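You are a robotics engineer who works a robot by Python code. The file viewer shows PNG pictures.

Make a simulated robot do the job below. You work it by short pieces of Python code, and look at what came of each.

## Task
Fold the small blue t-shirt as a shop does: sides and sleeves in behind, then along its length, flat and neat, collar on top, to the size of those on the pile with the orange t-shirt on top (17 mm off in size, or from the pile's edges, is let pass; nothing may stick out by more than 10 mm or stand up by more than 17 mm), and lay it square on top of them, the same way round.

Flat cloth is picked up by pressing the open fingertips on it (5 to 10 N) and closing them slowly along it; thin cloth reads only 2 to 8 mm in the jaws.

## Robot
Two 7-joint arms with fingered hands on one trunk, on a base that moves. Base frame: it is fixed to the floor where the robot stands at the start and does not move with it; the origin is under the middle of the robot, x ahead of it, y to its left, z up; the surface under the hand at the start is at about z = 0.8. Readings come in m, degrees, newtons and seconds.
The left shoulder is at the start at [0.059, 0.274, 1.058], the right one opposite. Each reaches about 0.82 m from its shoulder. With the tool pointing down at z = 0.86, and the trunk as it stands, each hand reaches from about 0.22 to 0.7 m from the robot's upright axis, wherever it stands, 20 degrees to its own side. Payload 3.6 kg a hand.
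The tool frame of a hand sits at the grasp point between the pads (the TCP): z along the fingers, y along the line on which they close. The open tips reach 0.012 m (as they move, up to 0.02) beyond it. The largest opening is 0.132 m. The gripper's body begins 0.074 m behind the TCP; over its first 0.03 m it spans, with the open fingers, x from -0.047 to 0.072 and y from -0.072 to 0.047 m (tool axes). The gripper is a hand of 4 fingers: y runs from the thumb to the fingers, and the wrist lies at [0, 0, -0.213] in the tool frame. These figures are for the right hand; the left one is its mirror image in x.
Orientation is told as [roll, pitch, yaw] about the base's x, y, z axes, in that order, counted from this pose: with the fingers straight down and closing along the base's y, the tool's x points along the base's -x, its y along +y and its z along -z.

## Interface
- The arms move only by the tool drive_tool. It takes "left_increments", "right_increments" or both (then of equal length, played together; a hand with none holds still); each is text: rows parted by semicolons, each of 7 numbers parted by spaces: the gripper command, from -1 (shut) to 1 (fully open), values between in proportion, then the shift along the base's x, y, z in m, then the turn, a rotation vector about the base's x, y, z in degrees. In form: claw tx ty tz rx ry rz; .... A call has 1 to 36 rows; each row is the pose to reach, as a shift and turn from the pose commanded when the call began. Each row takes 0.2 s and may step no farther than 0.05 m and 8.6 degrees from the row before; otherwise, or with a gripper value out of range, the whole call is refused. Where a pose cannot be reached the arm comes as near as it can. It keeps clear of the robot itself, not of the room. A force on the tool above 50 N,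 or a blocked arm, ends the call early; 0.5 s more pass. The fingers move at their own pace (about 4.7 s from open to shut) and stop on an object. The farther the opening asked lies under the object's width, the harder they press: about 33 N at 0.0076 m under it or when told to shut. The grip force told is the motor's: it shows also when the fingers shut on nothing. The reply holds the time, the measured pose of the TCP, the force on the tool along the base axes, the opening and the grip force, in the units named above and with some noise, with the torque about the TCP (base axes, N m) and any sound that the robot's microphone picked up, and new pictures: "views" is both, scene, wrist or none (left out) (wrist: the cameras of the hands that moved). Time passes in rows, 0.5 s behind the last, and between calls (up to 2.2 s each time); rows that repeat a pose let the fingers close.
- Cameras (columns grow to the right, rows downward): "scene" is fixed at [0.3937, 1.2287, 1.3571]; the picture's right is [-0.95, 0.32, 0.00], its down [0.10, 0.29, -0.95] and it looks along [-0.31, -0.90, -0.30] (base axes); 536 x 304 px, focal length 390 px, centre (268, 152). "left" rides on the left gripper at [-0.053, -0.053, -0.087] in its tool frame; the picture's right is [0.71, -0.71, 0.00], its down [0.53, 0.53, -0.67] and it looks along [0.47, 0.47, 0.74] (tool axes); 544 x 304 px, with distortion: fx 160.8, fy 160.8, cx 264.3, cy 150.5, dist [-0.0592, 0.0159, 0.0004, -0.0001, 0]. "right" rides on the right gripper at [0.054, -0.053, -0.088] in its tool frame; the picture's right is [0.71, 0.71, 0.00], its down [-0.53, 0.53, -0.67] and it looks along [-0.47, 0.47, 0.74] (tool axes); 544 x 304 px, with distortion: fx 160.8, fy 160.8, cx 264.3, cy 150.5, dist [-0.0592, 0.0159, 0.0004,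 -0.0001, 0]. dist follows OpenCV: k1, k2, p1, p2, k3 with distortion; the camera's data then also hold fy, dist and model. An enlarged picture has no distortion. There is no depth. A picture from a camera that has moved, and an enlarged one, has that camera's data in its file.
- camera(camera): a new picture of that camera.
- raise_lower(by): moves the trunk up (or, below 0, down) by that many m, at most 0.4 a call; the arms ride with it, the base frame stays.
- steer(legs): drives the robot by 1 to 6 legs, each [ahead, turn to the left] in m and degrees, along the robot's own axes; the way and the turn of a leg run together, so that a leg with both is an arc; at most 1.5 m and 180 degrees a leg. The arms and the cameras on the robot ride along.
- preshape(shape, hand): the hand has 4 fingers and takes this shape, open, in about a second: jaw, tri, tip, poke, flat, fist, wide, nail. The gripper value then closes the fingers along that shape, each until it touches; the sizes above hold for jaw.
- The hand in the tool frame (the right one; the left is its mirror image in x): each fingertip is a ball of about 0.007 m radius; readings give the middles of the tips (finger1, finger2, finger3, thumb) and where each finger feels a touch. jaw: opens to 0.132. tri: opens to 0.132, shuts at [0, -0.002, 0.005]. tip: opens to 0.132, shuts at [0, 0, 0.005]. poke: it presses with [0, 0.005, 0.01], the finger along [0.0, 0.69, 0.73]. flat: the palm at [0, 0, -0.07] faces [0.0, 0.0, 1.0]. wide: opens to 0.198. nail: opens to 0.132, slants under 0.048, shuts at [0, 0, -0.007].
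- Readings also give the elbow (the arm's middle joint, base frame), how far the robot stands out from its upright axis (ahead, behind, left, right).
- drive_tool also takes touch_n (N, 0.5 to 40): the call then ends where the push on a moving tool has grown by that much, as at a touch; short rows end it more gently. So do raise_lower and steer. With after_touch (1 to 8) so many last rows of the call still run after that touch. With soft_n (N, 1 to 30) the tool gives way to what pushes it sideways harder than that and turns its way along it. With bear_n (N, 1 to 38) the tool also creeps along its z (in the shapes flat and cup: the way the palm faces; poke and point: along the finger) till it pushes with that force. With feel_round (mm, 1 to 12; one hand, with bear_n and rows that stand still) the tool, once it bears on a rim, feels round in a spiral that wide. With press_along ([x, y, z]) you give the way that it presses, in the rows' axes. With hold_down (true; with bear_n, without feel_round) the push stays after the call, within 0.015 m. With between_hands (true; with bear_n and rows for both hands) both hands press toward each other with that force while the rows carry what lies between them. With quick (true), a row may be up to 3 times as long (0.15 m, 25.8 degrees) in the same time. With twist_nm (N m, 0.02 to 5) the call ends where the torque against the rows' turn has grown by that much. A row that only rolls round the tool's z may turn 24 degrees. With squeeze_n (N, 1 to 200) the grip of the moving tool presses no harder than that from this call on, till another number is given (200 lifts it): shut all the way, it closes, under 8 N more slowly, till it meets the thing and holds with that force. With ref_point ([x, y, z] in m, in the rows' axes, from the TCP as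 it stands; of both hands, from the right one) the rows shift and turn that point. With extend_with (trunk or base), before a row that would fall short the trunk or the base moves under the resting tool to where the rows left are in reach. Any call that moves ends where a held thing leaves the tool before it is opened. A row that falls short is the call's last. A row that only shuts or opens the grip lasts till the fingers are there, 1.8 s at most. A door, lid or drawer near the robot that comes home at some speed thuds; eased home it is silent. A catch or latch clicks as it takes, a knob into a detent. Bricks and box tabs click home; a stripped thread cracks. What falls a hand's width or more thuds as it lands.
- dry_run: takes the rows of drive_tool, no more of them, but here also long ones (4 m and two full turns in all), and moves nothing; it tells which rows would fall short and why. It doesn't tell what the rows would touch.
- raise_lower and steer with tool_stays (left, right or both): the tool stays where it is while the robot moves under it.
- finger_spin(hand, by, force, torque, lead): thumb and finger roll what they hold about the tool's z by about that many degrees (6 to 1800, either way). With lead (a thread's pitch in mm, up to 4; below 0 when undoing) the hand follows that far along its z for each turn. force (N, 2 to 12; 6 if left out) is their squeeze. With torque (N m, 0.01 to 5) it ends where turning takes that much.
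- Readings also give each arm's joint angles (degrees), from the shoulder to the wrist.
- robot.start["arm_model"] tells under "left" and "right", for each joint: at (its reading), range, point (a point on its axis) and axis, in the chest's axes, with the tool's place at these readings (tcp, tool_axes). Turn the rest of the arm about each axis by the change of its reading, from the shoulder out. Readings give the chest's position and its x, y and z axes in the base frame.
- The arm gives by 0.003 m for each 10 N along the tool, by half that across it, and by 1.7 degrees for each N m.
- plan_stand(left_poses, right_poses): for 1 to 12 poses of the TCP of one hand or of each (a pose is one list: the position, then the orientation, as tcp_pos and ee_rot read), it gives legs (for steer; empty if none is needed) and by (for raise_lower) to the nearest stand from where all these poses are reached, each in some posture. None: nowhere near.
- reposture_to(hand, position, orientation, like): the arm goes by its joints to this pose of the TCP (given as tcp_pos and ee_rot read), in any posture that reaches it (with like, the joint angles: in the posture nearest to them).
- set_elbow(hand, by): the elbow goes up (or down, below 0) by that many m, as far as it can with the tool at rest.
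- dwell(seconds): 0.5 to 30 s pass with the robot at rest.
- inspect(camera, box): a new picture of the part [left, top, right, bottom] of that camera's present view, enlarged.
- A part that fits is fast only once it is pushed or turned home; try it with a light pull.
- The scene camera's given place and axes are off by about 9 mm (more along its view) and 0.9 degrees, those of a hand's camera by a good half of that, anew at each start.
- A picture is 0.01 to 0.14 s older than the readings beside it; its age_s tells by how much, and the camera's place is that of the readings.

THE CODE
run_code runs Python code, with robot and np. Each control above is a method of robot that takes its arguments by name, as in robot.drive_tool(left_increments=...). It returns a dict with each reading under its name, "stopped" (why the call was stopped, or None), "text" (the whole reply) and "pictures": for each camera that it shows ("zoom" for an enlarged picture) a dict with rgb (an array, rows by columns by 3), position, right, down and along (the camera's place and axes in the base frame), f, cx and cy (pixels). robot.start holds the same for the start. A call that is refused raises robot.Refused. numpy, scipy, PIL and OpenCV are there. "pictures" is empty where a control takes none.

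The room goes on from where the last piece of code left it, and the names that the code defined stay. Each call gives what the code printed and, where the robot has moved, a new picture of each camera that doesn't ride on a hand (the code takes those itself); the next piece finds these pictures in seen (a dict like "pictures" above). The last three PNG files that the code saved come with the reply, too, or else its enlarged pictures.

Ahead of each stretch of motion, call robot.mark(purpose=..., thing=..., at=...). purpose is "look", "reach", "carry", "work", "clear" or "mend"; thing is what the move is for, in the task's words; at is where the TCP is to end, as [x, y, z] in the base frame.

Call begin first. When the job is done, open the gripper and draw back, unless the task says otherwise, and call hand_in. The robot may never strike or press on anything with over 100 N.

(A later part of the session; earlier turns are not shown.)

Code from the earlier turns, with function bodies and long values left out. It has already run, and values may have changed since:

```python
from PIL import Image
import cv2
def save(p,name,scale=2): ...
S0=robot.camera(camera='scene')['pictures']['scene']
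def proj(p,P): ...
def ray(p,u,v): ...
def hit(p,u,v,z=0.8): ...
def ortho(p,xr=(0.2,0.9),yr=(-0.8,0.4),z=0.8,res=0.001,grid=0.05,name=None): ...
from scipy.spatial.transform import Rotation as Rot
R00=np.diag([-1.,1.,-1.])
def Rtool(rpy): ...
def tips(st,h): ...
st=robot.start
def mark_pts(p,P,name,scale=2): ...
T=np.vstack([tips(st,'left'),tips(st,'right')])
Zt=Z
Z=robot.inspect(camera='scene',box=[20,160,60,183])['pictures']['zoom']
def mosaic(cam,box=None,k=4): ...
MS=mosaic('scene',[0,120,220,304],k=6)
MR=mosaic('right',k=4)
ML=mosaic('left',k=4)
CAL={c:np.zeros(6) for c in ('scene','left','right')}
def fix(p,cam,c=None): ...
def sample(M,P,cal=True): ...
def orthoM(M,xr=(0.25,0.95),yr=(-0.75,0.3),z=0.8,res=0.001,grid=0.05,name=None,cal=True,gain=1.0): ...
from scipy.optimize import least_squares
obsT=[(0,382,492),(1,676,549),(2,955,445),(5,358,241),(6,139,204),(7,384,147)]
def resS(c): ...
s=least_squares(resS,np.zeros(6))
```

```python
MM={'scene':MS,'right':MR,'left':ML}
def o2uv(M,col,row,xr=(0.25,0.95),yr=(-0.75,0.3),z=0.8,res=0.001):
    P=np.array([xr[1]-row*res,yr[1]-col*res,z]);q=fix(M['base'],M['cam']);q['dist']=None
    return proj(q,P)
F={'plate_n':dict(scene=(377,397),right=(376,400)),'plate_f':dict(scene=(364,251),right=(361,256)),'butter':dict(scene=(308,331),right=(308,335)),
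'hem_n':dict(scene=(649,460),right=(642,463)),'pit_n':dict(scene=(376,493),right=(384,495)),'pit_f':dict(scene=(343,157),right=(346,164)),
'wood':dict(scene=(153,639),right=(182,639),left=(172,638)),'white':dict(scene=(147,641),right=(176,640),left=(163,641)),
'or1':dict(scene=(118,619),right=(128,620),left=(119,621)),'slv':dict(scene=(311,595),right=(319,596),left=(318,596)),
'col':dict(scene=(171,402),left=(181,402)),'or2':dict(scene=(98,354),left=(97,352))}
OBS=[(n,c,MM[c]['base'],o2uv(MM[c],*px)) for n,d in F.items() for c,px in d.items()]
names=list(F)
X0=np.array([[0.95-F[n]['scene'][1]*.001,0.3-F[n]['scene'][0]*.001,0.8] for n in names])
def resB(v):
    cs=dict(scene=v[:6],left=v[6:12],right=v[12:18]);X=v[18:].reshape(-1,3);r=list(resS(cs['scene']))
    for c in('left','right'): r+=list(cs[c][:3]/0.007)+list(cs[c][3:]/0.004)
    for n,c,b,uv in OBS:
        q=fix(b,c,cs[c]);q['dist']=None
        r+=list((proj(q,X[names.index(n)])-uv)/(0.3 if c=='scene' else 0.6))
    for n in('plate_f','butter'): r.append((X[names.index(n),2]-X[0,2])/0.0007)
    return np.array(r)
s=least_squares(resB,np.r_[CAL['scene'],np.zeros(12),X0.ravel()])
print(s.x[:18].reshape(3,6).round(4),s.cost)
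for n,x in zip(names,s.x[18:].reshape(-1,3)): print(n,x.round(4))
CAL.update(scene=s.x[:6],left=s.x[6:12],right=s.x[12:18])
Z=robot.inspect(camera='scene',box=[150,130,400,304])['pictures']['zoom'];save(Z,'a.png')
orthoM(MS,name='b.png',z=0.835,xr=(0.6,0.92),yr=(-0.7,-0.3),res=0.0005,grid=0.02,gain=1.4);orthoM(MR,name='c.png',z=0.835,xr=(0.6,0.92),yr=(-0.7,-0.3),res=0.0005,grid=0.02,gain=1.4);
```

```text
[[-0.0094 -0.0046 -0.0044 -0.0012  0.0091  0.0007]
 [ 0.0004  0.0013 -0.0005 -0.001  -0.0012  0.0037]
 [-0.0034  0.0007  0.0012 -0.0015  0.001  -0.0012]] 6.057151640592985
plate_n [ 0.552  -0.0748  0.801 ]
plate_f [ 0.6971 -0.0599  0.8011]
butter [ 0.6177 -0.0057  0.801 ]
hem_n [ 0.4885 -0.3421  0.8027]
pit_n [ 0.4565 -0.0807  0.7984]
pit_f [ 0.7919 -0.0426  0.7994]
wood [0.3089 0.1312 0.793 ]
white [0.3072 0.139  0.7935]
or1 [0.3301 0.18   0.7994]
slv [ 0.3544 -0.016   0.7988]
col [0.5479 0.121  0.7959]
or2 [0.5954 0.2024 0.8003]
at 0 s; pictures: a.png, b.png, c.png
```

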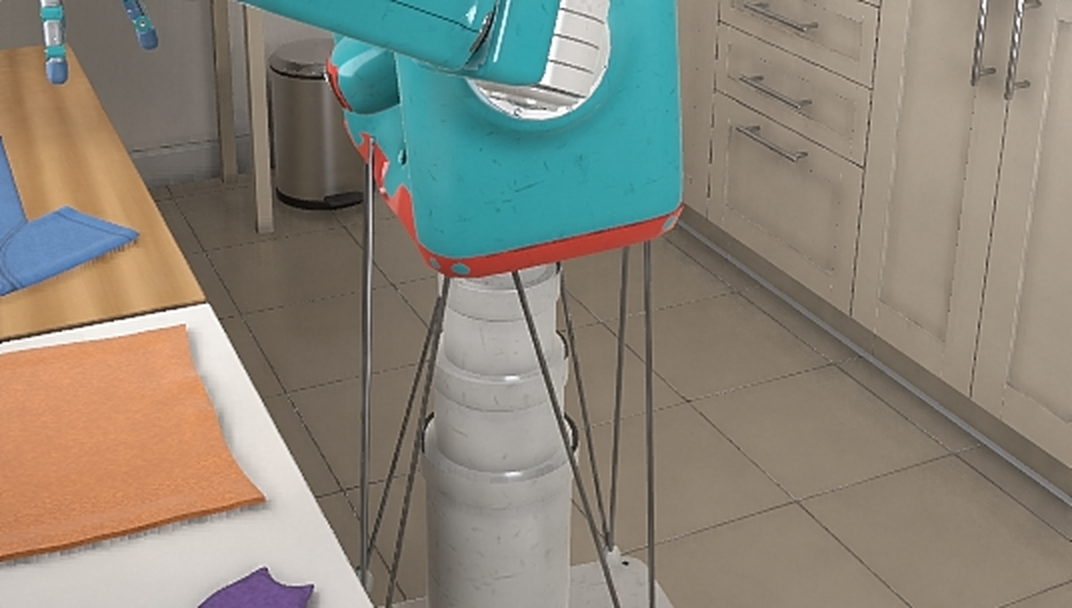

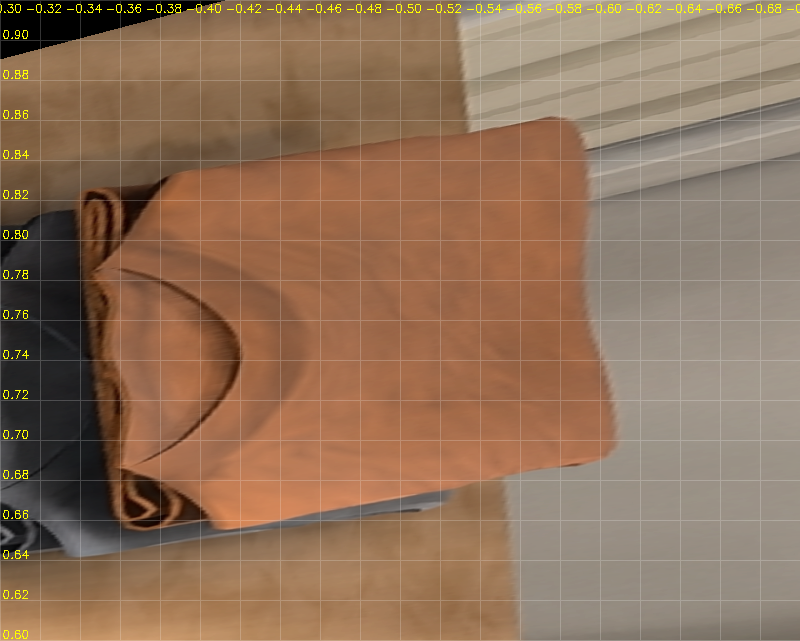

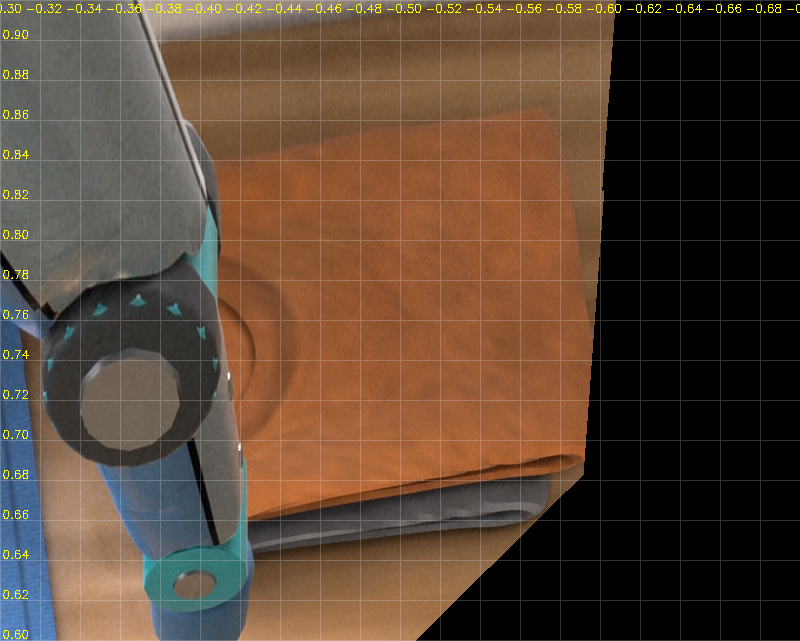

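```python
import time
TH=np.radians(6.5);EA=np.array([np.cos(TH),np.sin(TH),0]);EL=np.array([-np.sin(TH),np.cos(TH),0]);EZ=np.array([0,0,1.])
def W(a,l,z=0.8): return a*EA+l*EL+z*EZ
def AL(P): P=np.asarray(P);return np.array([P@EA,P@EL,P[2]])
def orthoT(M,ar=(0.28,0.92),lr=(-0.75,0.12),z=0.8,res=0.0008,grid=0.05,name=None,gain=1.2,pts=None):
    As=np.arange(ar[1],ar[0],-res);Ls=np.arange(lr[1],lr[0],-res)
    A,L=np.meshgrid(As,Ls,indexing='ij')
    im=sample(M,A[...,None]*EA+L[...,None]*EL+z*EZ)
    im=(im*float(gain)).clip(0,255).astype(np.uint8)
    if grid:
        ov=im.copy()
        gx=np.arange(np.ceil(ar[0]/grid)*grid,ar[1],grid);gy=np.arange(np.ceil(lr[0]/grid)*grid,lr[1],grid)
        for x in gx:
            r=int(round((ar[1]-x)/res));cv2.line(ov,(0,r),(im.shape[1],r),(255,255,255),1)
        for y in gy:
            c=int(round((lr[1]-y)/res));cv2.line(ov,(c,0),(c,im.shape[0]),(255,255,255),1)
        im=cv2.addWeighted(im,0.8,ov,0.2,0)
        for x in gx:
            r=int(round((ar[1]-x)/res));cv2.putText(im,'%.2f'%x,(2,r-2),0,0.38,(255,255,0),1)
        for y in gy:
            c=int(round((lr[1]-y)/res));cv2.putText(im,'%.2f'%y,(c-15,12),0,0.38,(255,255,0),1)
    if pts is not None:
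        for a,l in pts: cv2.circle(im,(int(round((lr[1]-l)/res)),int(round((ar[1]-a)/res))),3,(255,0,0),-1)
    if name: Image.fromarray(im).save(name)
    return im
orthoT(MS,name='a.png');orthoT(MR,name='b.png')
Z=robot.inspect(camera='right',box=[320,0,544,125])['pictures']['zoom'];save(Z,'c.png')
for n,x in zip(names,s.x[18:].reshape(-1,3)): print(n,AL(x).round(4))
```

```text
plate_n [ 0.5399 -0.1368  0.801 ]
plate_f [ 0.6858 -0.1384  0.8011]
butter [ 0.6131 -0.0756  0.801 ]
hem_n [ 0.4467 -0.3952  0.8027]
pit_n [ 0.4445 -0.1319  0.7984]
pit_f [ 0.782  -0.132   0.7994]
wood [0.3218 0.0954 0.793 ]
white [0.321  0.1034 0.7935]
or1 [0.3484 0.1415 0.7994]
slv [ 0.3503 -0.056   0.7988]
col [0.558  0.0582 0.7959]
or2 [0.6145 0.1337 0.8003]
at 0 s; pictures: a.png, b.png, c.png
```

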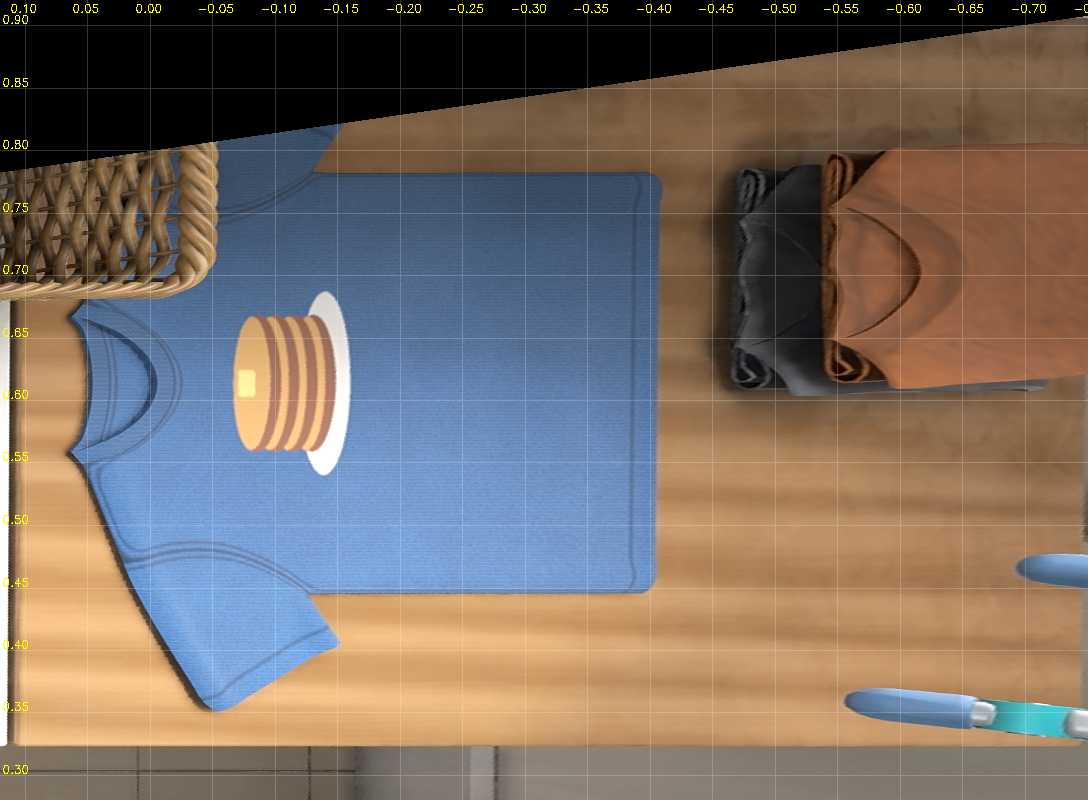

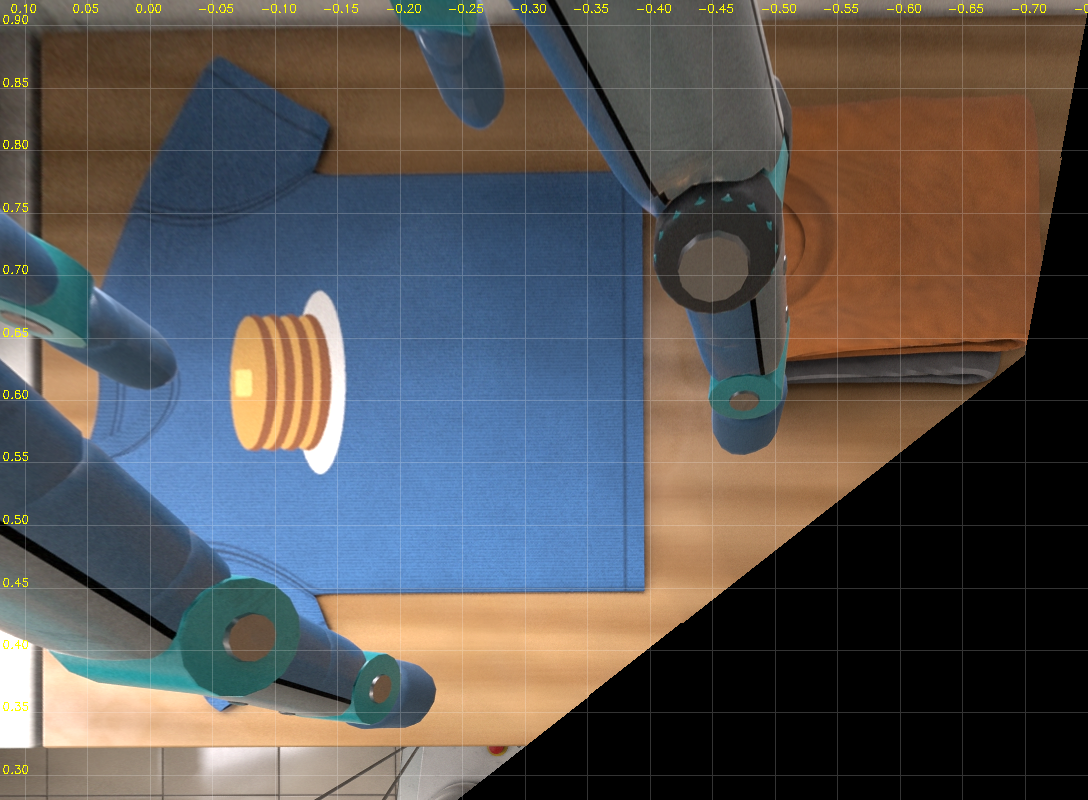

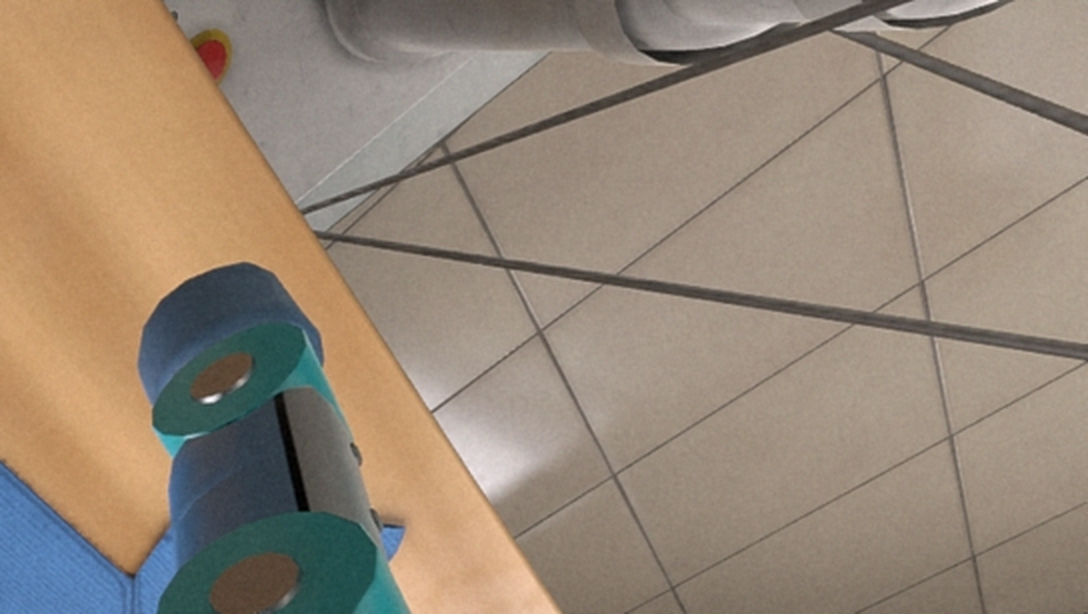

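```python
Z=robot.inspect(camera='left',box=[270,30,430,170])['pictures']['zoom'];save(Z,'a.png')
Z=robot.inspect(camera='scene',box=[190,220,340,304])['pictures']['zoom'];save(Z,'b.png')
AM=robot.start['arm_model']
def fk(h,q):
    m=AM[h];R=np.eye(3);t=np.zeros(3);pts=[]
    for i in range(7):
        p=np.array(m['point'][i]);ax=np.array(m['axis'][i]);ax=ax/np.linalg.norm(ax)
        pts.append(R@p+t)
        Ri=Rot.from_rotvec(ax*np.radians(q[i]-m['at'][i])).as_matrix()
        t=R@(p-Ri@p)+t;R=R@Ri
    return R@np.array(m['tcp'])+t,R@np.array(m['tool_axes']).T,np.array(pts)
CH=np.array(st['chest axes']).T;CP=np.array(st['chest position'])
p,Rr,pts=fk('left',AM['left']['at']);print(CH@p+CP,(CH@Rr).round(3))
def pose(a,l,z,yaw): return list(W(a,l,z))+[0,0,6.5+yaw]
for Lp,Rp in [([pose(0.76,-0.5,0.86,90)],[pose(0.635,-0.5,0.86,90)]),
              ([pose(0.76,-0.5,0.86,90),pose(0.76,-0.69,1.07,90)],[pose(0.635,-0.5,0.86,90),pose(0.635,-0.69,1.07,90)]),
              ([pose(0.76,-0.5,0.86,90),pose(0.76,-0.47,1.3,90)],[pose(0.635,-0.5,0.86,90),pose(0.635,-0.47,1.3,90)])]:
    try: print(robot.plan_stand(left_poses=Lp,right_poses=Rp)['text'])
    except Exception as e: print(e)
```

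```text
[0.4099484 0.0803    1.0231175] [[-1.     0.008 -0.005]
 [ 0.008  1.     0.004]
 [ 0.005  0.004 -1.   ]]
legs: [[0.0, -51.3], [0.4802, 0.0], [0.0, 51.3]]
by: 0.0
legs: None
by: None
legs: None
by: None
at 0 s; pictures: scene, a.png, b.png
```

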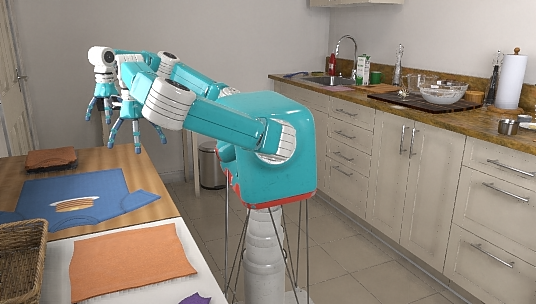

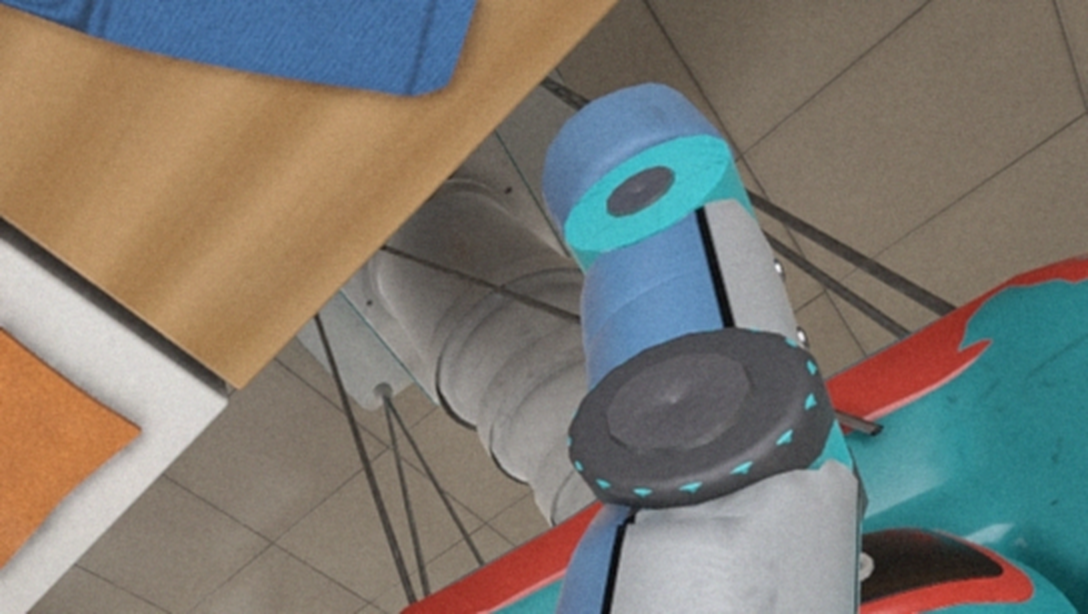

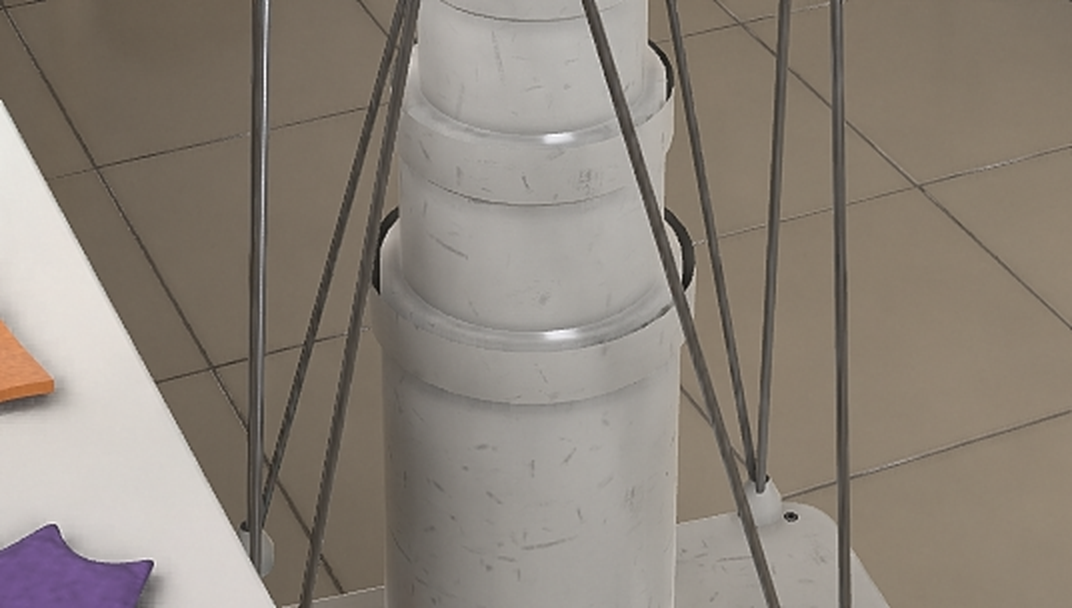

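```python
q=fix(Z,'scene')
for z in (0.15,0.2,0.25,0.3,0.35):
    print(z,[hit(q,u/2,v/2,z).round(3) for u,v in[(760,490),(255,530),(838,520),(680,522)]])
ql=fix(robot.inspect(camera='left',box=[270,30,430,170])['pictures']['zoom'],'left');print(ql['rgb'].shape)
for z in (0.15,0.2,0.25,0.3,0.35): print(z,hit(ql,385/2,392/2,z).round(3),hit(ql,365/2,408/2,z).round(3))
print('chest', [hit(fix(S0,'scene'),u,v,z).round(3) for u,v,z in[(248,208,0.86),(316,197,0.88),(229,178,0.86)]])
for h in('left','right'):
    print(h,fk(h,AM[h]['at'])[2].round(3))
```

```text
0.15 [array([-0.235, -0.222,  0.15 ]), array([ 0.096, -0.287,  0.15 ]), array([-0.272, -0.177,  0.15 ]), array([-0.172, -0.208,  0.15 ])]
0.2 [array([-0.209, -0.161,  0.2  ]), array([ 0.108, -0.224,  0.2  ]), array([-0.244, -0.118,  0.2  ]), array([-0.149, -0.148,  0.2  ])]
0.25 [array([-0.182, -0.1  ,  0.25 ]), array([ 0.121, -0.161,  0.25 ]), array([-0.216, -0.059,  0.25 ]), array([-0.125, -0.088,  0.25 ])]
0.3 [array([-0.156, -0.04 ,  0.3  ]), array([ 0.133, -0.097,  0.3  ]), array([-0.189, -0.001,  0.3  ]), array([-0.101, -0.028,  0.3  ])]
0.35 [array([-0.13 ,  0.021,  0.35 ]), array([ 0.146, -0.034,  0.35 ]), array([-0.161,  0.058,  0.35 ]), array([-0.077,  0.032,  0.35 ])]
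(307, 544, 3)
0.15 [-0.187  0.179  0.15 ] [-0.189  0.22   0.15 ]
0.2 [-0.152  0.171  0.2  ] [-0.155  0.21   0.2  ]
0.25 [-0.118  0.163  0.25 ] [-0.12   0.199  0.25 ]
0.3 [-0.084  0.156  0.3  ] [-0.086  0.189  0.3  ]
0.35 [-0.05   0.148  0.35 ] [-0.052  0.179  0.35 ]
chest [array([0.135, 0.274, 0.86 ]), array([-0.058,  0.306,  0.88 ]), array([0.135, 0.038, 0.86 ])]
left [[0.019 0.215 0.001]
 [0.037 0.274 0.028]
 [0.114 0.306 0.071]
 [0.3   0.354 0.178]
 [0.34  0.27  0.207]
 [0.372 0.08  0.237]
 [0.376 0.08  0.182]]
right [[ 0.019 -0.215  0.001]
 [ 0.037 -0.274  0.028]
 [ 0.093 -0.336  0.071]
 [ 0.243 -0.458  0.177]
 [ 0.325 -0.417  0.21 ]
 [ 0.465 -0.287  0.251]
 [ 0.47  -0.287  0.196]]
at 0 s; pictures: 089_zoom.png
```

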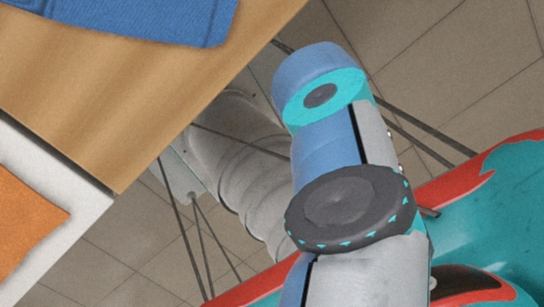

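```python
ST=robot.start
def cur(h,s=None):
    s=s or ST; return np.array(s[h+'_tcp_pos']),Rtool(s[h+'_ee_rot'])
def Rz(d): return Rot.from_euler('z',d,degrees=True).as_matrix()
def Rax(ax,d): return Rot.from_rotvec(np.asarray(ax,float)/np.linalg.norm(ax)*np.radians(d)).as_matrix()
def RT(yaw,ta=0,tl=0):
    """yaw from table axes; fingers lean toward +a by ta, toward +l by tl"""
    v=np.radians(tl)*EA-np.radians(ta)*EL
    return Rot.from_rotvec(v).as_matrix()@Rz(6.5+yaw)@R00
def row(h,P,R,claw):
    p0,R0_=cur(h);return '%.4f %.5f %.5f %.5f %.3f %.3f %.3f'%(claw,*(P-p0),*Rot.from_matrix(R@R0_.T).as_rotvec(degrees=True))
def emu(stand,P,R):
    a,l,psi,dz=stand;x,y,hd=ST['robot x, y, heading']
    Q=Rz(hd-(psi+6.5));return Q@(P-W(a,l,dz))+np.array([x,y,0]),Q@R
def dry(stand,Ls,Rs,claw=-1):
    kw={}
    for h,S in(('left',Ls),('right',Rs)):
        if S: kw[h+'_increments']=';'.join(row(h,*(emu(stand,P,R) if stand else (P,R)),claw) for P,R in S)
    return robot.dry_run(**kw)['text']
for stand in[(0.14,-0.47,-10,0),(0.14,-0.47,-15,0.15)]:
  for yl,yr in[(0,0),(90,-90),(90,90),(-90,90),(-90,-90)]:
    print(stand,yl,yr,dry(stand,[(W(0.76,-0.5,0.86),RT(yl))],[(W(0.635,-0.5,0.86),RT(yr))]))
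```

```text
(0.14, -0.47, -10, 0) 0 0 every row is in reach
left fingertips at the last pose, as now bent (base frame): [[0.691, 0.094, 0.857], [0.607, 0.153, 0.857], [0.547, 0.069, 0.857], [0.632, 0.009, 0.857]]
right fingertips at the last pose, as now bent (base frame): [[0.425, 0.047, 0.856], [0.484, 0.131, 0.856], [0.567, 0.072, 0.856], [0.509, -0.012, 0.856]]
(0.14, -0.47, -10, 0) 90 -90 every row is in reach
left fingertips at the last pose, as now bent (base frame): [[0.607, 0.153, 0.857], [0.547, 0.069, 0.857], [0.632, 0.009, 0.857], [0.691, 0.094, 0.857]]
right fingertips at the last pose, as now bent (base frame): [[0.484, 0.131, 0.856], [0.567, 0.072, 0.856], [0.509, -0.011, 0.856], [0.424, 0.047, 0.856]]
(0.14, -0.47, -10, 0) 90 90 every row is in reach
left fingertips at the last pose, as now bent (base frame): [[0.607, 0.153, 0.857], [0.547, 0.069, 0.857], [0.632, 0.009, 0.857], [0.691, 0.094, 0.857]]
right fingertips at the last pose, as now bent (base frame): [[0.509, -0.011, 0.856], [0.425, 0.047, 0.856], [0.484, 0.131, 0.856], [0.568, 0.072, 0.856]]
(0.14, -0.47, -10, 0) -90 90 every row is in reach
left fingertips at the last pose, as now bent (base frame): [[0.632, 0.009, 0.857], [0.691, 0.094, 0.857], [0.607, 0.153, 0.857], [0.547, 0.069, 0.857]]
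right fingertips at the last pose, as now bent (base frame): [[0.509, -0.011, 0.856], [0.425, 0.047, 0.856], [0.484, 0.131, 0.856], [0.568, 0.072, 0.856]]
(0.14, -0.47, -10, 0) -90 -90 every row is in reach
left fingertips at the last pose, as now bent (base frame): [[0.632, 0.009, 0.857], [0.691, 0.094, 0.857], [0.607, 0.153, 0.857], [0.547, 0.069, 0.857]]
right fingertips at the last pose, as now bent (base frame): [[0.484, 0.131, 0.856], [0.567, 0.072, 0.856], [0.509, -0.011, 0.856], [0.424, 0.047, 0.856]]
(0.14, -0.47, -15, 0.15) 0 0 right hand would fall short: row 1 (row 1: the arm would meet the robot's body; short by 0.016 m and 0.0 degrees; no clear posture reaches the last pose from here; it does with the base 0.1 m ahead and 0.0 to the left; it does with the tool turned by [13.0, -8.0, 0.0] degrees about the base axes; with extend_with the robot looks for a place from which the rows are in reach)
left fingertips at the last pose, as now bent (base frame): [[0.681, 0.153, 0.707], [0.591, 0.205, 0.707], [0.54, 0.116, 0.707], [0.629, 0.064, 0.707]]
right fingertips at the last pose, as now bent (base frame): [[0.42, 0.084, 0.706], [0.471, 0.172, 0.706], [0.559, 0.121, 0.706], [0.508, 0.032, 0.706]]
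(0.14, -0.47, -15, 0.15) 90 -90 right hand would fall short: row 1 (row 1: the arm would meet the robot's body; short by 0.01 m and 1.0 degrees; no clear posture reaches the last pose from here; it does with the base 0.1 m ahead and 0.0 to the left; it does with the tool turned by [13.0, -8.0, 0.0] degrees about the base axes; with extend_with the robot looks for a place from which the rows are in reach)
left fingertips at the last pose, as now bent (base frame): [[0.591, 0.205, 0.707], [0.54, 0.116, 0.707], [0.629, 0.064, 0.707], [0.681, 0.153, 0.707]]
right fingertips at the last pose, as now bent (base frame): [[0.471, 0.172, 0.706], [0.559, 0.121, 0.706], [0.508, 0.033, 0.706], [0.419, 0.083, 0.706]]
(0.14, -0.47, -15, 0.15) 90 90 right hand would fall short: row 1 (row 1: the arm would meet the robot's body; short by 0.013 m and 3.0 degrees; no clear posture reaches the last pose from here; it does with the base 0.1 m ahead and 0.0 to the left; it does with the tool turned by [4.0, -14.0, 0.0] degrees about the base axes; with extend_with the robot looks for a place from which the rows are in reach)
left fingertips at the last pose, as now bent (base frame): [[0.591, 0.205, 0.707], [0.54, 0.116, 0.707], [0.629, 0.064, 0.707], [0.681, 0.153, 0.707]]
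right fingertips at the last pose, as now bent (base frame): [[0.508, 0.033, 0.706], [0.42, 0.084, 0.706], [0.471, 0.172, 0.706], [0.56, 0.121, 0.706]]
(0.14, -0.47, -15, 0.15) -90 90 right hand would fall short: row 1 (row 1: the arm would meet the robot's body; short by 0.013 m and 3.0 degrees; no clear posture reaches the last pose from here; it does with the base 0.1 m ahead and 0.0 to the left; it does with the tool turned by [4.0, -14.0, 0.0] degrees about the base axes; with extend_with the robot looks for a place from which the rows are in reach)
left fingertips at the last pose, as now bent (base frame): [[0.629, 0.064, 0.707], [0.681, 0.153, 0.707], [0.591, 0.205, 0.707], [0.54, 0.116, 0.707]]
right fingertips at the last pose, as now bent (base frame): [[0.508, 0.033, 0.706], [0.42, 0.084, 0.706], [0.471, 0.172, 0.706], [0.56, 0.121, 0.706]]
(0.14, -0.47, -15, 0.15) -90 -90 right hand would fall short: row 1 (row 1: the arm would meet the robot's body; short by 0.023 m and 3.0 degrees; no clear posture reaches the last pose from here; it does with the base 0.1 m ahead and 0.0 to the left; it does with the tool turned by [13.0, -8.0, 0.0] degrees about the base axes; with extend_with the robot looks for a place from which the rows are in reach)
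left fingertips at the last pose, as now bent (base frame): [[0.629, 0.064, 0.707], [0.681, 0.153, 0.707], [0.591, 0.205, 0.707], [0.54, 0.116, 0.707]]
right fingertips at the last pose, as now bent (base frame): [[0.471, 0.172, 0.706], [0.559, 0.121, 0.706], [0.508, 0.033, 0.706], [0.419, 0.083, 0.706]]
at 0 s; pictures: scene
```

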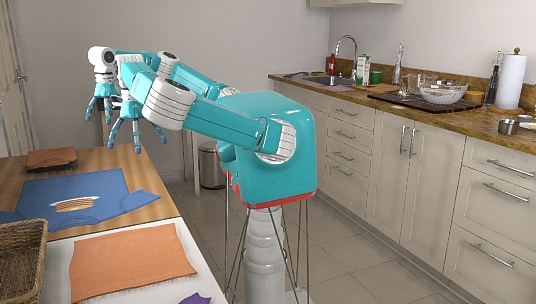

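```python
def short(t): return ' | '.join(x[:330] for x in t.split('\n') if 'fingertips' not in x)
for dz in(0,0.08):
  stand=(0.05,-0.42,0,dz)
  for yl,yr in[(90,90),(-90,90),(-90,-90)]:
    Ls=[(W(0.5225,0.012,0.9),RT(yl)),(W(0.5225,0.012,0.805),RT(yl)),(W(0.40,-0.25,1.17),RT(yl,10)),(W(0.58,-0.25,0.98),RT(yl)),(W(0.40,-0.25,0.815),RT(yl,20))]
    Rs=[(W(0.5225,-0.378,0.9),RT(yr)),(W(0.5225,-0.378,0.805),RT(yr)),(W(0.40,-0.64,1.17),RT(yr,10)),(W(0.58,-0.64,0.98),RT(yr)),(W(0.40,-0.64,0.815),RT(yr,20))]
    print(dz,yl,yr,short(dry(stand,Ls,None)),'##',short(dry(stand,None,Rs)))
for dz in(0,0.08,0.16):
  stand=(0.05,-0.42,0,dz)
  for yl,yr in[(90,90),(0,0)]:
    Ls=[(W(0.555,-0.25,0.81),RT(yl)),(W(0.555,-0.3,1.3),RT(yl,20))]
    Rs=[(W(0.425,-0.25,0.81),RT(yr)),(W(0.425,-0.3,1.3),RT(yr,20))]
    print('pick',dz,yl,yr,short(dry(stand,Ls,Rs)))
    stand2=(0.14,-0.45,-12,dz)
    Ls=[(W(0.76,-0.46,1.3),RT(yl,25,-10)),(W(0.76,-0.69,1.07),RT(yl,25,-20)),(W(0.76,-0.5,0.86),RT(yl))]
    Rs=[(W(0.635,-0.46,1.3),RT(yr,25,10)),(W(0.635,-0.69,1.07),RT(yr,25,0)),(W(0.635,-0.5,0.86),RT(yr))]
    print('lay',dz,yl,yr,short(dry(stand2,Ls,Rs)))
```

```text
0 90 90 every row is in reach ## right hand would fall short: row 1, 2, 3, 5 (row 1: the arm would meet the other arm; short by 0.085 m and 21.0 degrees; the last pose is in reach with the trunk moved by -0.05 m; with extend_with the robot looks for a place from which the rows are in reach)
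0 -90 90 every row is in reach ## right hand would fall short: row 1, 2, 3, 5 (row 1: the arm would meet the other arm; short by 0.085 m and 21.0 degrees; the last pose is in reach with the trunk moved by -0.05 m; with extend_with the robot looks for a place from which the rows are in reach)
0 -90 -90 every row is in reach ## right hand would fall short: row 1, 2, 3, 5 (row 1: the arm would meet the other arm; short by 0.085 m and 21.0 degrees; the last pose is in reach with the trunk moved by -0.05 m; with extend_with the robot looks for a place from which the rows are in reach)
0.08 90 90 every row is in reach ## right hand would fall short: row 1, 2, 3, 4 (row 1: the arm would meet the other arm; short by 0.016 m and 4.0 degrees; another posture of the arm reaches the last pose; with extend_with the robot looks for a place from which the rows are in reach)
0.08 -90 90 every row is in reach ## right hand would fall short: row 1, 2, 3, 4 (row 1: the arm would meet the other arm; short by 0.016 m and 4.0 degrees; another posture of the arm reaches the last pose; with extend_with the robot looks for a place from which the rows are in reach)
0.08 -90 -90 every row is in reach ## right hand would fall short: row 1, 2, 3, 4 (row 1: the arm would meet the other arm; short by 0.016 m and 4.0 degrees; another posture of the arm reaches the last pose; with extend_with the robot looks for a place from which the rows are in reach)
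pick 0 90 90 right hand would fall short: row 1, 2 (row 1: the arm would meet the robot's body; short by 0.048 m and 8.0 degrees; the last pose is in reach with the trunk moved by 0.3 m; with extend_with the robot looks for a place from which the rows are in reach)
lay 0 90 90 left hand would fall short: row 1, 2, 3 (row 1: the arm is stretched; short by 0.056 m and 17.0 degrees; another posture of the arm reaches the last pose; with extend_with the robot looks for a place from which the rows are in reach) | right hand would fall short: row 1, 2 (row 1: the arm is stretched; short by 0.061 m and 13.0 degrees; the last pose is in reach with the trunk moved by 0.1 m; with extend_with the robot looks for a place from which the rows are in reach)
pick 0 0 0 right hand would fall short: row 1, 2 (row 1: the arm would meet the robot's body; short by 0.058 m and 0.0 degrees; the last pose is in reach with the trunk moved by 0.3 m; with extend_with the robot looks for a place from which the rows are in reach)
lay 0 0 0 left hand would fall short: row 1, 2, 3 (row 1: the arm is stretched; short by 0.062 m and 5.0 degrees; another posture of the arm reaches the last pose; with extend_with the robot looks for a place from which the rows are in reach) | right hand would fall short: row 1, 2 (row 1: the arm is stretched; short by 0.063 m and 4.0 degrees; the last pose is in reach with the trunk moved by 0.1 m; with extend_with the robot looks for a place from which the rows are in reach)
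pick 0.08 90 90 right hand would fall short: row 1, 2 (row 1: the arm would meet the robot's body; short by 0.053 m and 9.0 degrees; the last pose is in reach with the trunk moved by 0.2 m; with extend_with the robot looks for a place from which the rows are in reach)
lay 0.08 90 90 left hand would fall short: row 2, 3 (row 2: the arm would meet the robot's body; short by 0.049 m and 2.0 degrees; another posture of the arm reaches the last pose; with extend_with the robot looks for a place from which the rows are in reach)
pick 0.08 0 0 right hand would fall short: row 1, 2 (row 1: the arm would meet the robot's body; short by 0.059 m and 0.0 degrees; the last pose is in reach with the trunk moved by 0.2 m; with extend_with the robot looks for a place from which the rows are in reach)
lay 0.08 0 0 left hand would fall short: row 2, 3 (row 2: the arm would meet the robot's body; short by 0.047 m and 1.0 degrees; another posture of the arm reaches the last pose; with extend_with the robot looks for a place from which the rows are in reach)
pick 0.16 90 90 right hand would fall short: row 1, 2 (row 1: the arm would meet the robot's body; short by 0.067 m and 10.0 degrees; the last pose is in reach with the trunk moved by 0.1 m; with extend_with the robot looks for a place from which the rows are in reach)
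lay 0.16 90 90 left hand would fall short: row 2, 3 (row 2: the arm would meet the robot's body; short by 0.01 m and 0.0 degrees; the last pose is in reach with the trunk moved by -0.05 m; with extend_with the robot looks for a place from which the rows are in reach)
pick 0.16 0 0 right hand would fall short: row 1, 2 (row 1: the arm would meet the robot's body; short by 0.059 m and 0.0 degrees; the last pose is in reach with the trunk moved by 0.1 m; with extend_with the robot looks for a place from which the rows are in reach)
lay 0.16 0 0 left hand would fall short: row 2, 3 (row 2: the arm would meet the robot's body; short by 0.007 m and 0.0 degrees; the last pose is in reach with the trunk moved by -0.05 m; with extend_with the robot looks for a place from which the rows are in reach)
at 0 s; pictures: scene
```

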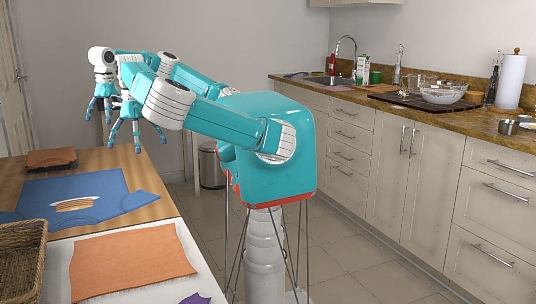

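```python
t0=time.time()
def drylocal(h,P,R):
    o='right' if h=='left' else 'left';sg=1 if o=='left' else -1
    pl=np.array([0.35,sg*0.55,1.05]);p0,R0_=cur(h)
    kw={h+'_increments':row(h,p0,R0_,-1)+';'+row(h,P,R,-1),o+'_increments':';'.join([row(o,pl,R00,-1)]*2)}
    t=robot.dry_run(**kw)['text']
    if 'every row is in reach' in t: return '.'
    if 'another posture' in t: return 'p'
    return 'B' if "robot's body" in t else ('S' if 'stretched' in t else ('A' if 'other arm' in t else '?'))
ys=np.arange(0.25,-0.61,-0.05)
for z,tilt in[(0.81,0),(0.71,0),(1.17,15)]:
    print('z',z,' y:',' '.join('%3d'%round(y*100) for y in ys))
    for x in np.arange(0.7,0.24,-0.05):
        print('x %.2f    '%x,'   '.join(drylocal('right',np.array([x,y,z]),Rax([0,-1,0],tilt)@Rz(90)@R00) for y in ys))
    print(time.time()-t0)
```

```text
z 0.81  y:  25  20  15  10   5   0  -5 -10 -15 -20 -25 -30 -35 -40 -45 -50 -55 -60
x 0.70     S   S   S   S   S   S   S   S   S   S   S   S   S   S   S   S   S   S
x 0.65     B   B   S   S   S   S   S   S   .   .   .   .   .   p   ?   ?   ?   ?
x 0.60     B   B   B   B   S   S   .   .   .   .   .   .   .   .   .   p   p   ?
x 0.55     B   B   B   B   .   .   .   .   .   .   .   .   .   .   .   .   p   p
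x 0.50     B   B   B   .   .   .   .   .   .   .   .   .   .   .   .   .   .   p
x 0.45     B   B   B   .   .   .   .   .   .   .   .   .   .   .   .   .   .   p
x 0.40     B   B   B   .   .   .   .   .   .   .   .   .   .   .   .   .   .   p
x 0.35     B   B   B   .   .   .   .   .   .   .   .   .   .   .   .   .   .   p
x 0.30     B   B   B   .   .   .   .   .   .   .   .   .   .   .   .   .   .   p
x 0.25     B   B   B   .   .   .   .   .   ?   ?   ?   ?   ?   .   .   .   .   p
25.376100301742554
z 0.71  y:  25  20  15  10   5   0  -5 -10 -15 -20 -25 -30 -35 -40 -45 -50 -55 -60
x 0.70     S   B   S   S   S   S   S   S   S   S   S   S   S   S   S   S   S   S
x 0.65     S   B   S   S   S   S   S   S   S   S   .   .   ?   ?   ?   ?   ?   ?
x 0.60     B   B   B   B   S   S   .   .   .   .   .   .   .   .   p   p   ?   ?
x 0.55     B   B   B   B   B   .   .   .   .   .   .   .   .   .   .   .   p   p
x 0.50     B   B   B   B   .   .   .   .   .   .   .   .   .   .   .   .   p   p
x 0.45     B   B   B   .   .   .   .   .   .   .   .   .   .   .   .   .   .   p
x 0.40     B   B   B   .   .   .   .   .   .   .   .   .   .   .   .   .   .   p
x 0.35     B   B   B   .   .   .   .   .   .   .   .   .   .   .   .   .   .   p
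x 0.30     B   B   B   .   .   .   .   .   .   .   .   .   .   .   .   .   .   p
x 0.25     B   B   B   .   .   .   .   .   .   .   ?   ?   .   .   .   .   .   p
52.4035267829895
z 1.17  y:  25  20  15  10   5   0  -5 -10 -15 -20 -25 -30 -35 -40 -45 -50 -55 -60
x 0.70     S   S   S   S   S   S   S   S   S   S   S   S   S   S   S   S   S   S
x 0.65     B   B   S   S   S   S   S   S   S   S   S   S   S   S   S   S   S   S
x 0.60     B   B   B   B   S   B   S   S   .   .   .   .   .   p   ?   ?   ?   ?
x 0.55     B   B   B   B   B   B   .   .   .   .   .   .   .   .   .   p   ?   ?
x 0.50     B   B   B   B   .   .   .   .   .   .   .   .   .   .   .   .   p   p
x 0.45     B   B   B   B   .   .   .   .   .   .   .   .   .   .   .   .   p   p
x 0.40     B   B   B   .   .   .   .   .   .   .   .   .   .   .   .   .   .   p
x 0.35     B   B   B   .   .   .   .   .   .   .   .   .   .   .   .   .   .   p
x 0.30     B   B   .   .   .   .   .   .   .   .   .   .   .   .   p   p   p   p
x 0.25     B   B   .   .   .   .   .   .   .   .   .   .   .   p   p   p   p   p
81.02007269859314
at 0 s; pictures: scene
```

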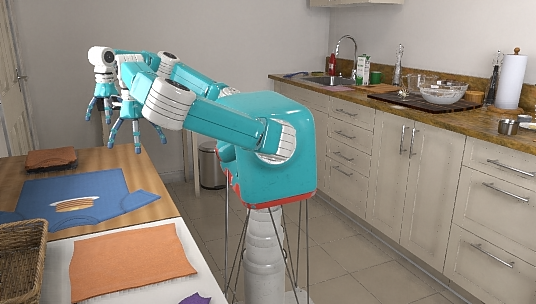

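```python
Zs=fix(robot.inspect(camera='scene',box=[150,130,400,304])['pictures']['zoom'],'scene')
Zr=fix(robot.inspect(camera='right',box=[320,0,544,125])['pictures']['zoom'],'right')
def plane(p,a,b):
    n=np.cross(ray(p,a[0]/2,a[1]/2),ray(p,b[0]/2,b[1]/2));return n,n@p['position']
for ns,sa,sb in[('c1',(372,138),(365,600)),('c3',(443,300),(389,600)),('c2',(441,300),(369,565))]:
    for nr,ra,rb in[('up',(305,212),(880,10)),('low',(315,235),(1088,350))]:
        n1,d1=plane(Zs,sa,sb);n2,d2=plane(Zr,ra,rb)
        print(ns,nr,[np.linalg.solve(np.array([n1,n2,EZ]),[d1,d2,z]).round(3) for z in(0.2,0.5,0.78,0.9)])
Zr2=robot.inspect(camera='left',box=[330,60,544,220])['pictures']['zoom'];save(Zr2,'a.png')
Zs2=robot.inspect(camera='scene',box=[190,130,330,215])['pictures']['zoom'];save(Zs2,'b.png')
```

```text
c1 up [array([0.185, 0.114, 0.2  ]), array([0.152, 0.027, 0.5  ]), array([ 0.12 , -0.055,  0.78 ]), array([ 0.107, -0.09 ,  0.9  ])]
c1 low [array([0.183, 0.107, 0.2  ]), array([0.167, 0.094, 0.5  ]), array([0.152, 0.083, 0.78 ]), array([0.146, 0.078, 0.9  ])]
c3 up [array([0.191, 0.111, 0.2  ]), array([0.112, 0.047, 0.5  ]), array([ 0.037, -0.013,  0.78 ]), array([ 0.005, -0.039,  0.9  ])]
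c3 low [array([0.188, 0.101, 0.2  ]), array([0.142, 0.127, 0.5  ]), array([0.099, 0.152, 0.78 ]), array([0.08 , 0.163, 0.9  ])]
c2 up [array([0.235, 0.089, 0.2  ]), array([0.13 , 0.038, 0.5  ]), array([ 0.031, -0.01 ,  0.78 ]), array([-0.011, -0.031,  0.9  ])]
c2 low [array([0.222, 0.058, 0.2  ]), array([0.158, 0.106, 0.5  ]), array([0.099, 0.151, 0.78 ]), array([0.074, 0.17 , 0.9  ])]
at 0 s; pictures: a.png, b.png
```

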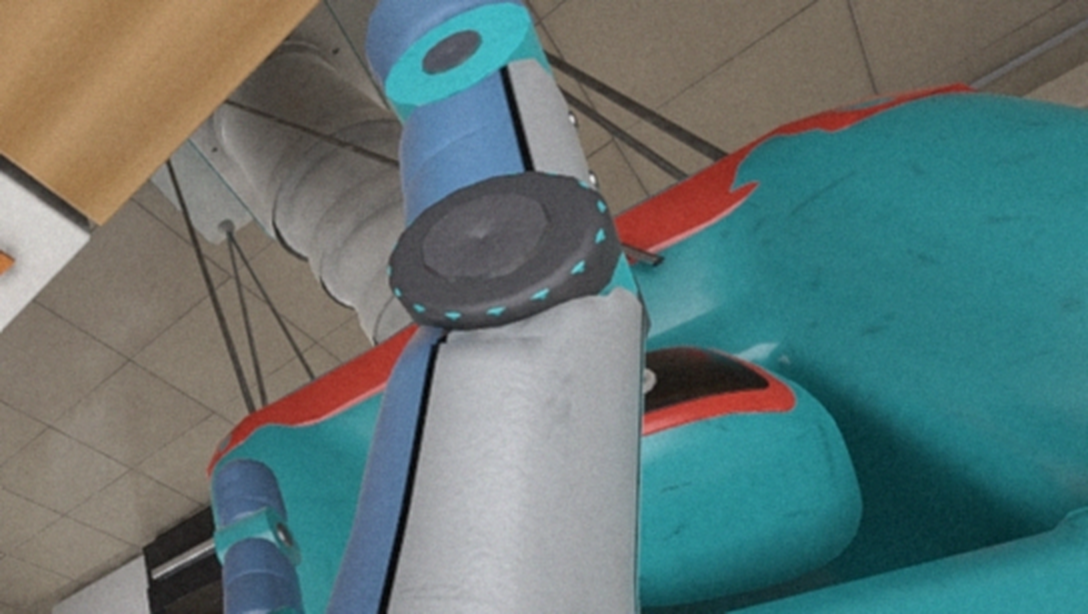

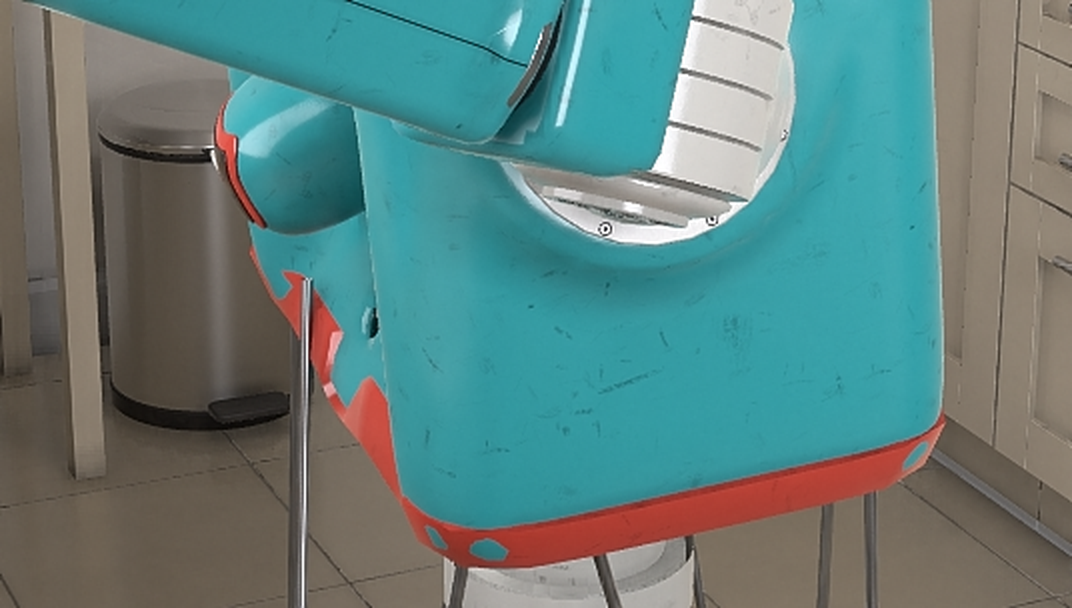

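```python
def show(r,keys=None):
    global ST
    ST=r
    out=['t=%.1f stopped=%s'%(r['t'],r['stopped'])]
    for h in('left','right'):
        P,R=cur(h);F=np.array(r[h+'_wrist_force'])
        out.append('%s alz=%s rot=%s F(alz)=%s w=%.4f ff=%.1f'%(h,AL(P).round(4),r[h+'_ee_rot'],AL(F).round(1),r[h+'_grip_width'],r[h+'_finger_force']))
    x,y,hd=r['robot x, y, heading'];out.append('base a,l,psi=%s %.1f chest z %.3f'%(AL([x,y,0])[:2].round(4),hd-6.5,r['chest position'][2]))
    known=('t:','left_','right_','trunk travel','robot x','stands out','chest ')
    out+=[x for x in r['text'].split('\n') if not x.startswith(known) or 'touch' in x]
    print('\n'.join(out))
    return r
robot.mark(purpose='reach',thing='small blue t-shirt',at=list(map(float,W(0.5225,0.012,0.81))))
r=show(robot.steer(legs=[[-0.03,-84],[0.42,0]]))
save(robot.camera(camera='left')['pictures']['left'],'a.png')
save(robot.camera(camera='right')['pictures']['right'],'b.png')
```

```text
t=6.9 stopped=None
left alz=[ 0.1159 -0.8102  1.0209] rot=[0.2, 0.4, -83.2] F(alz)=[ 0.3 -0.2  0.1] w=0.1319 ff=0.1
right alz=[-0.2499 -0.909   1.0265] rot=[0.1, 0.3, -83.1] F(alz)=[ 0.3 -0.  -0.2] w=0.1319 ff=0.0
base a,l,psi=[ 0.0307 -0.4001] -89.3 chest z 1.033
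at 7 s; pictures: scene, a.png, b.png
```

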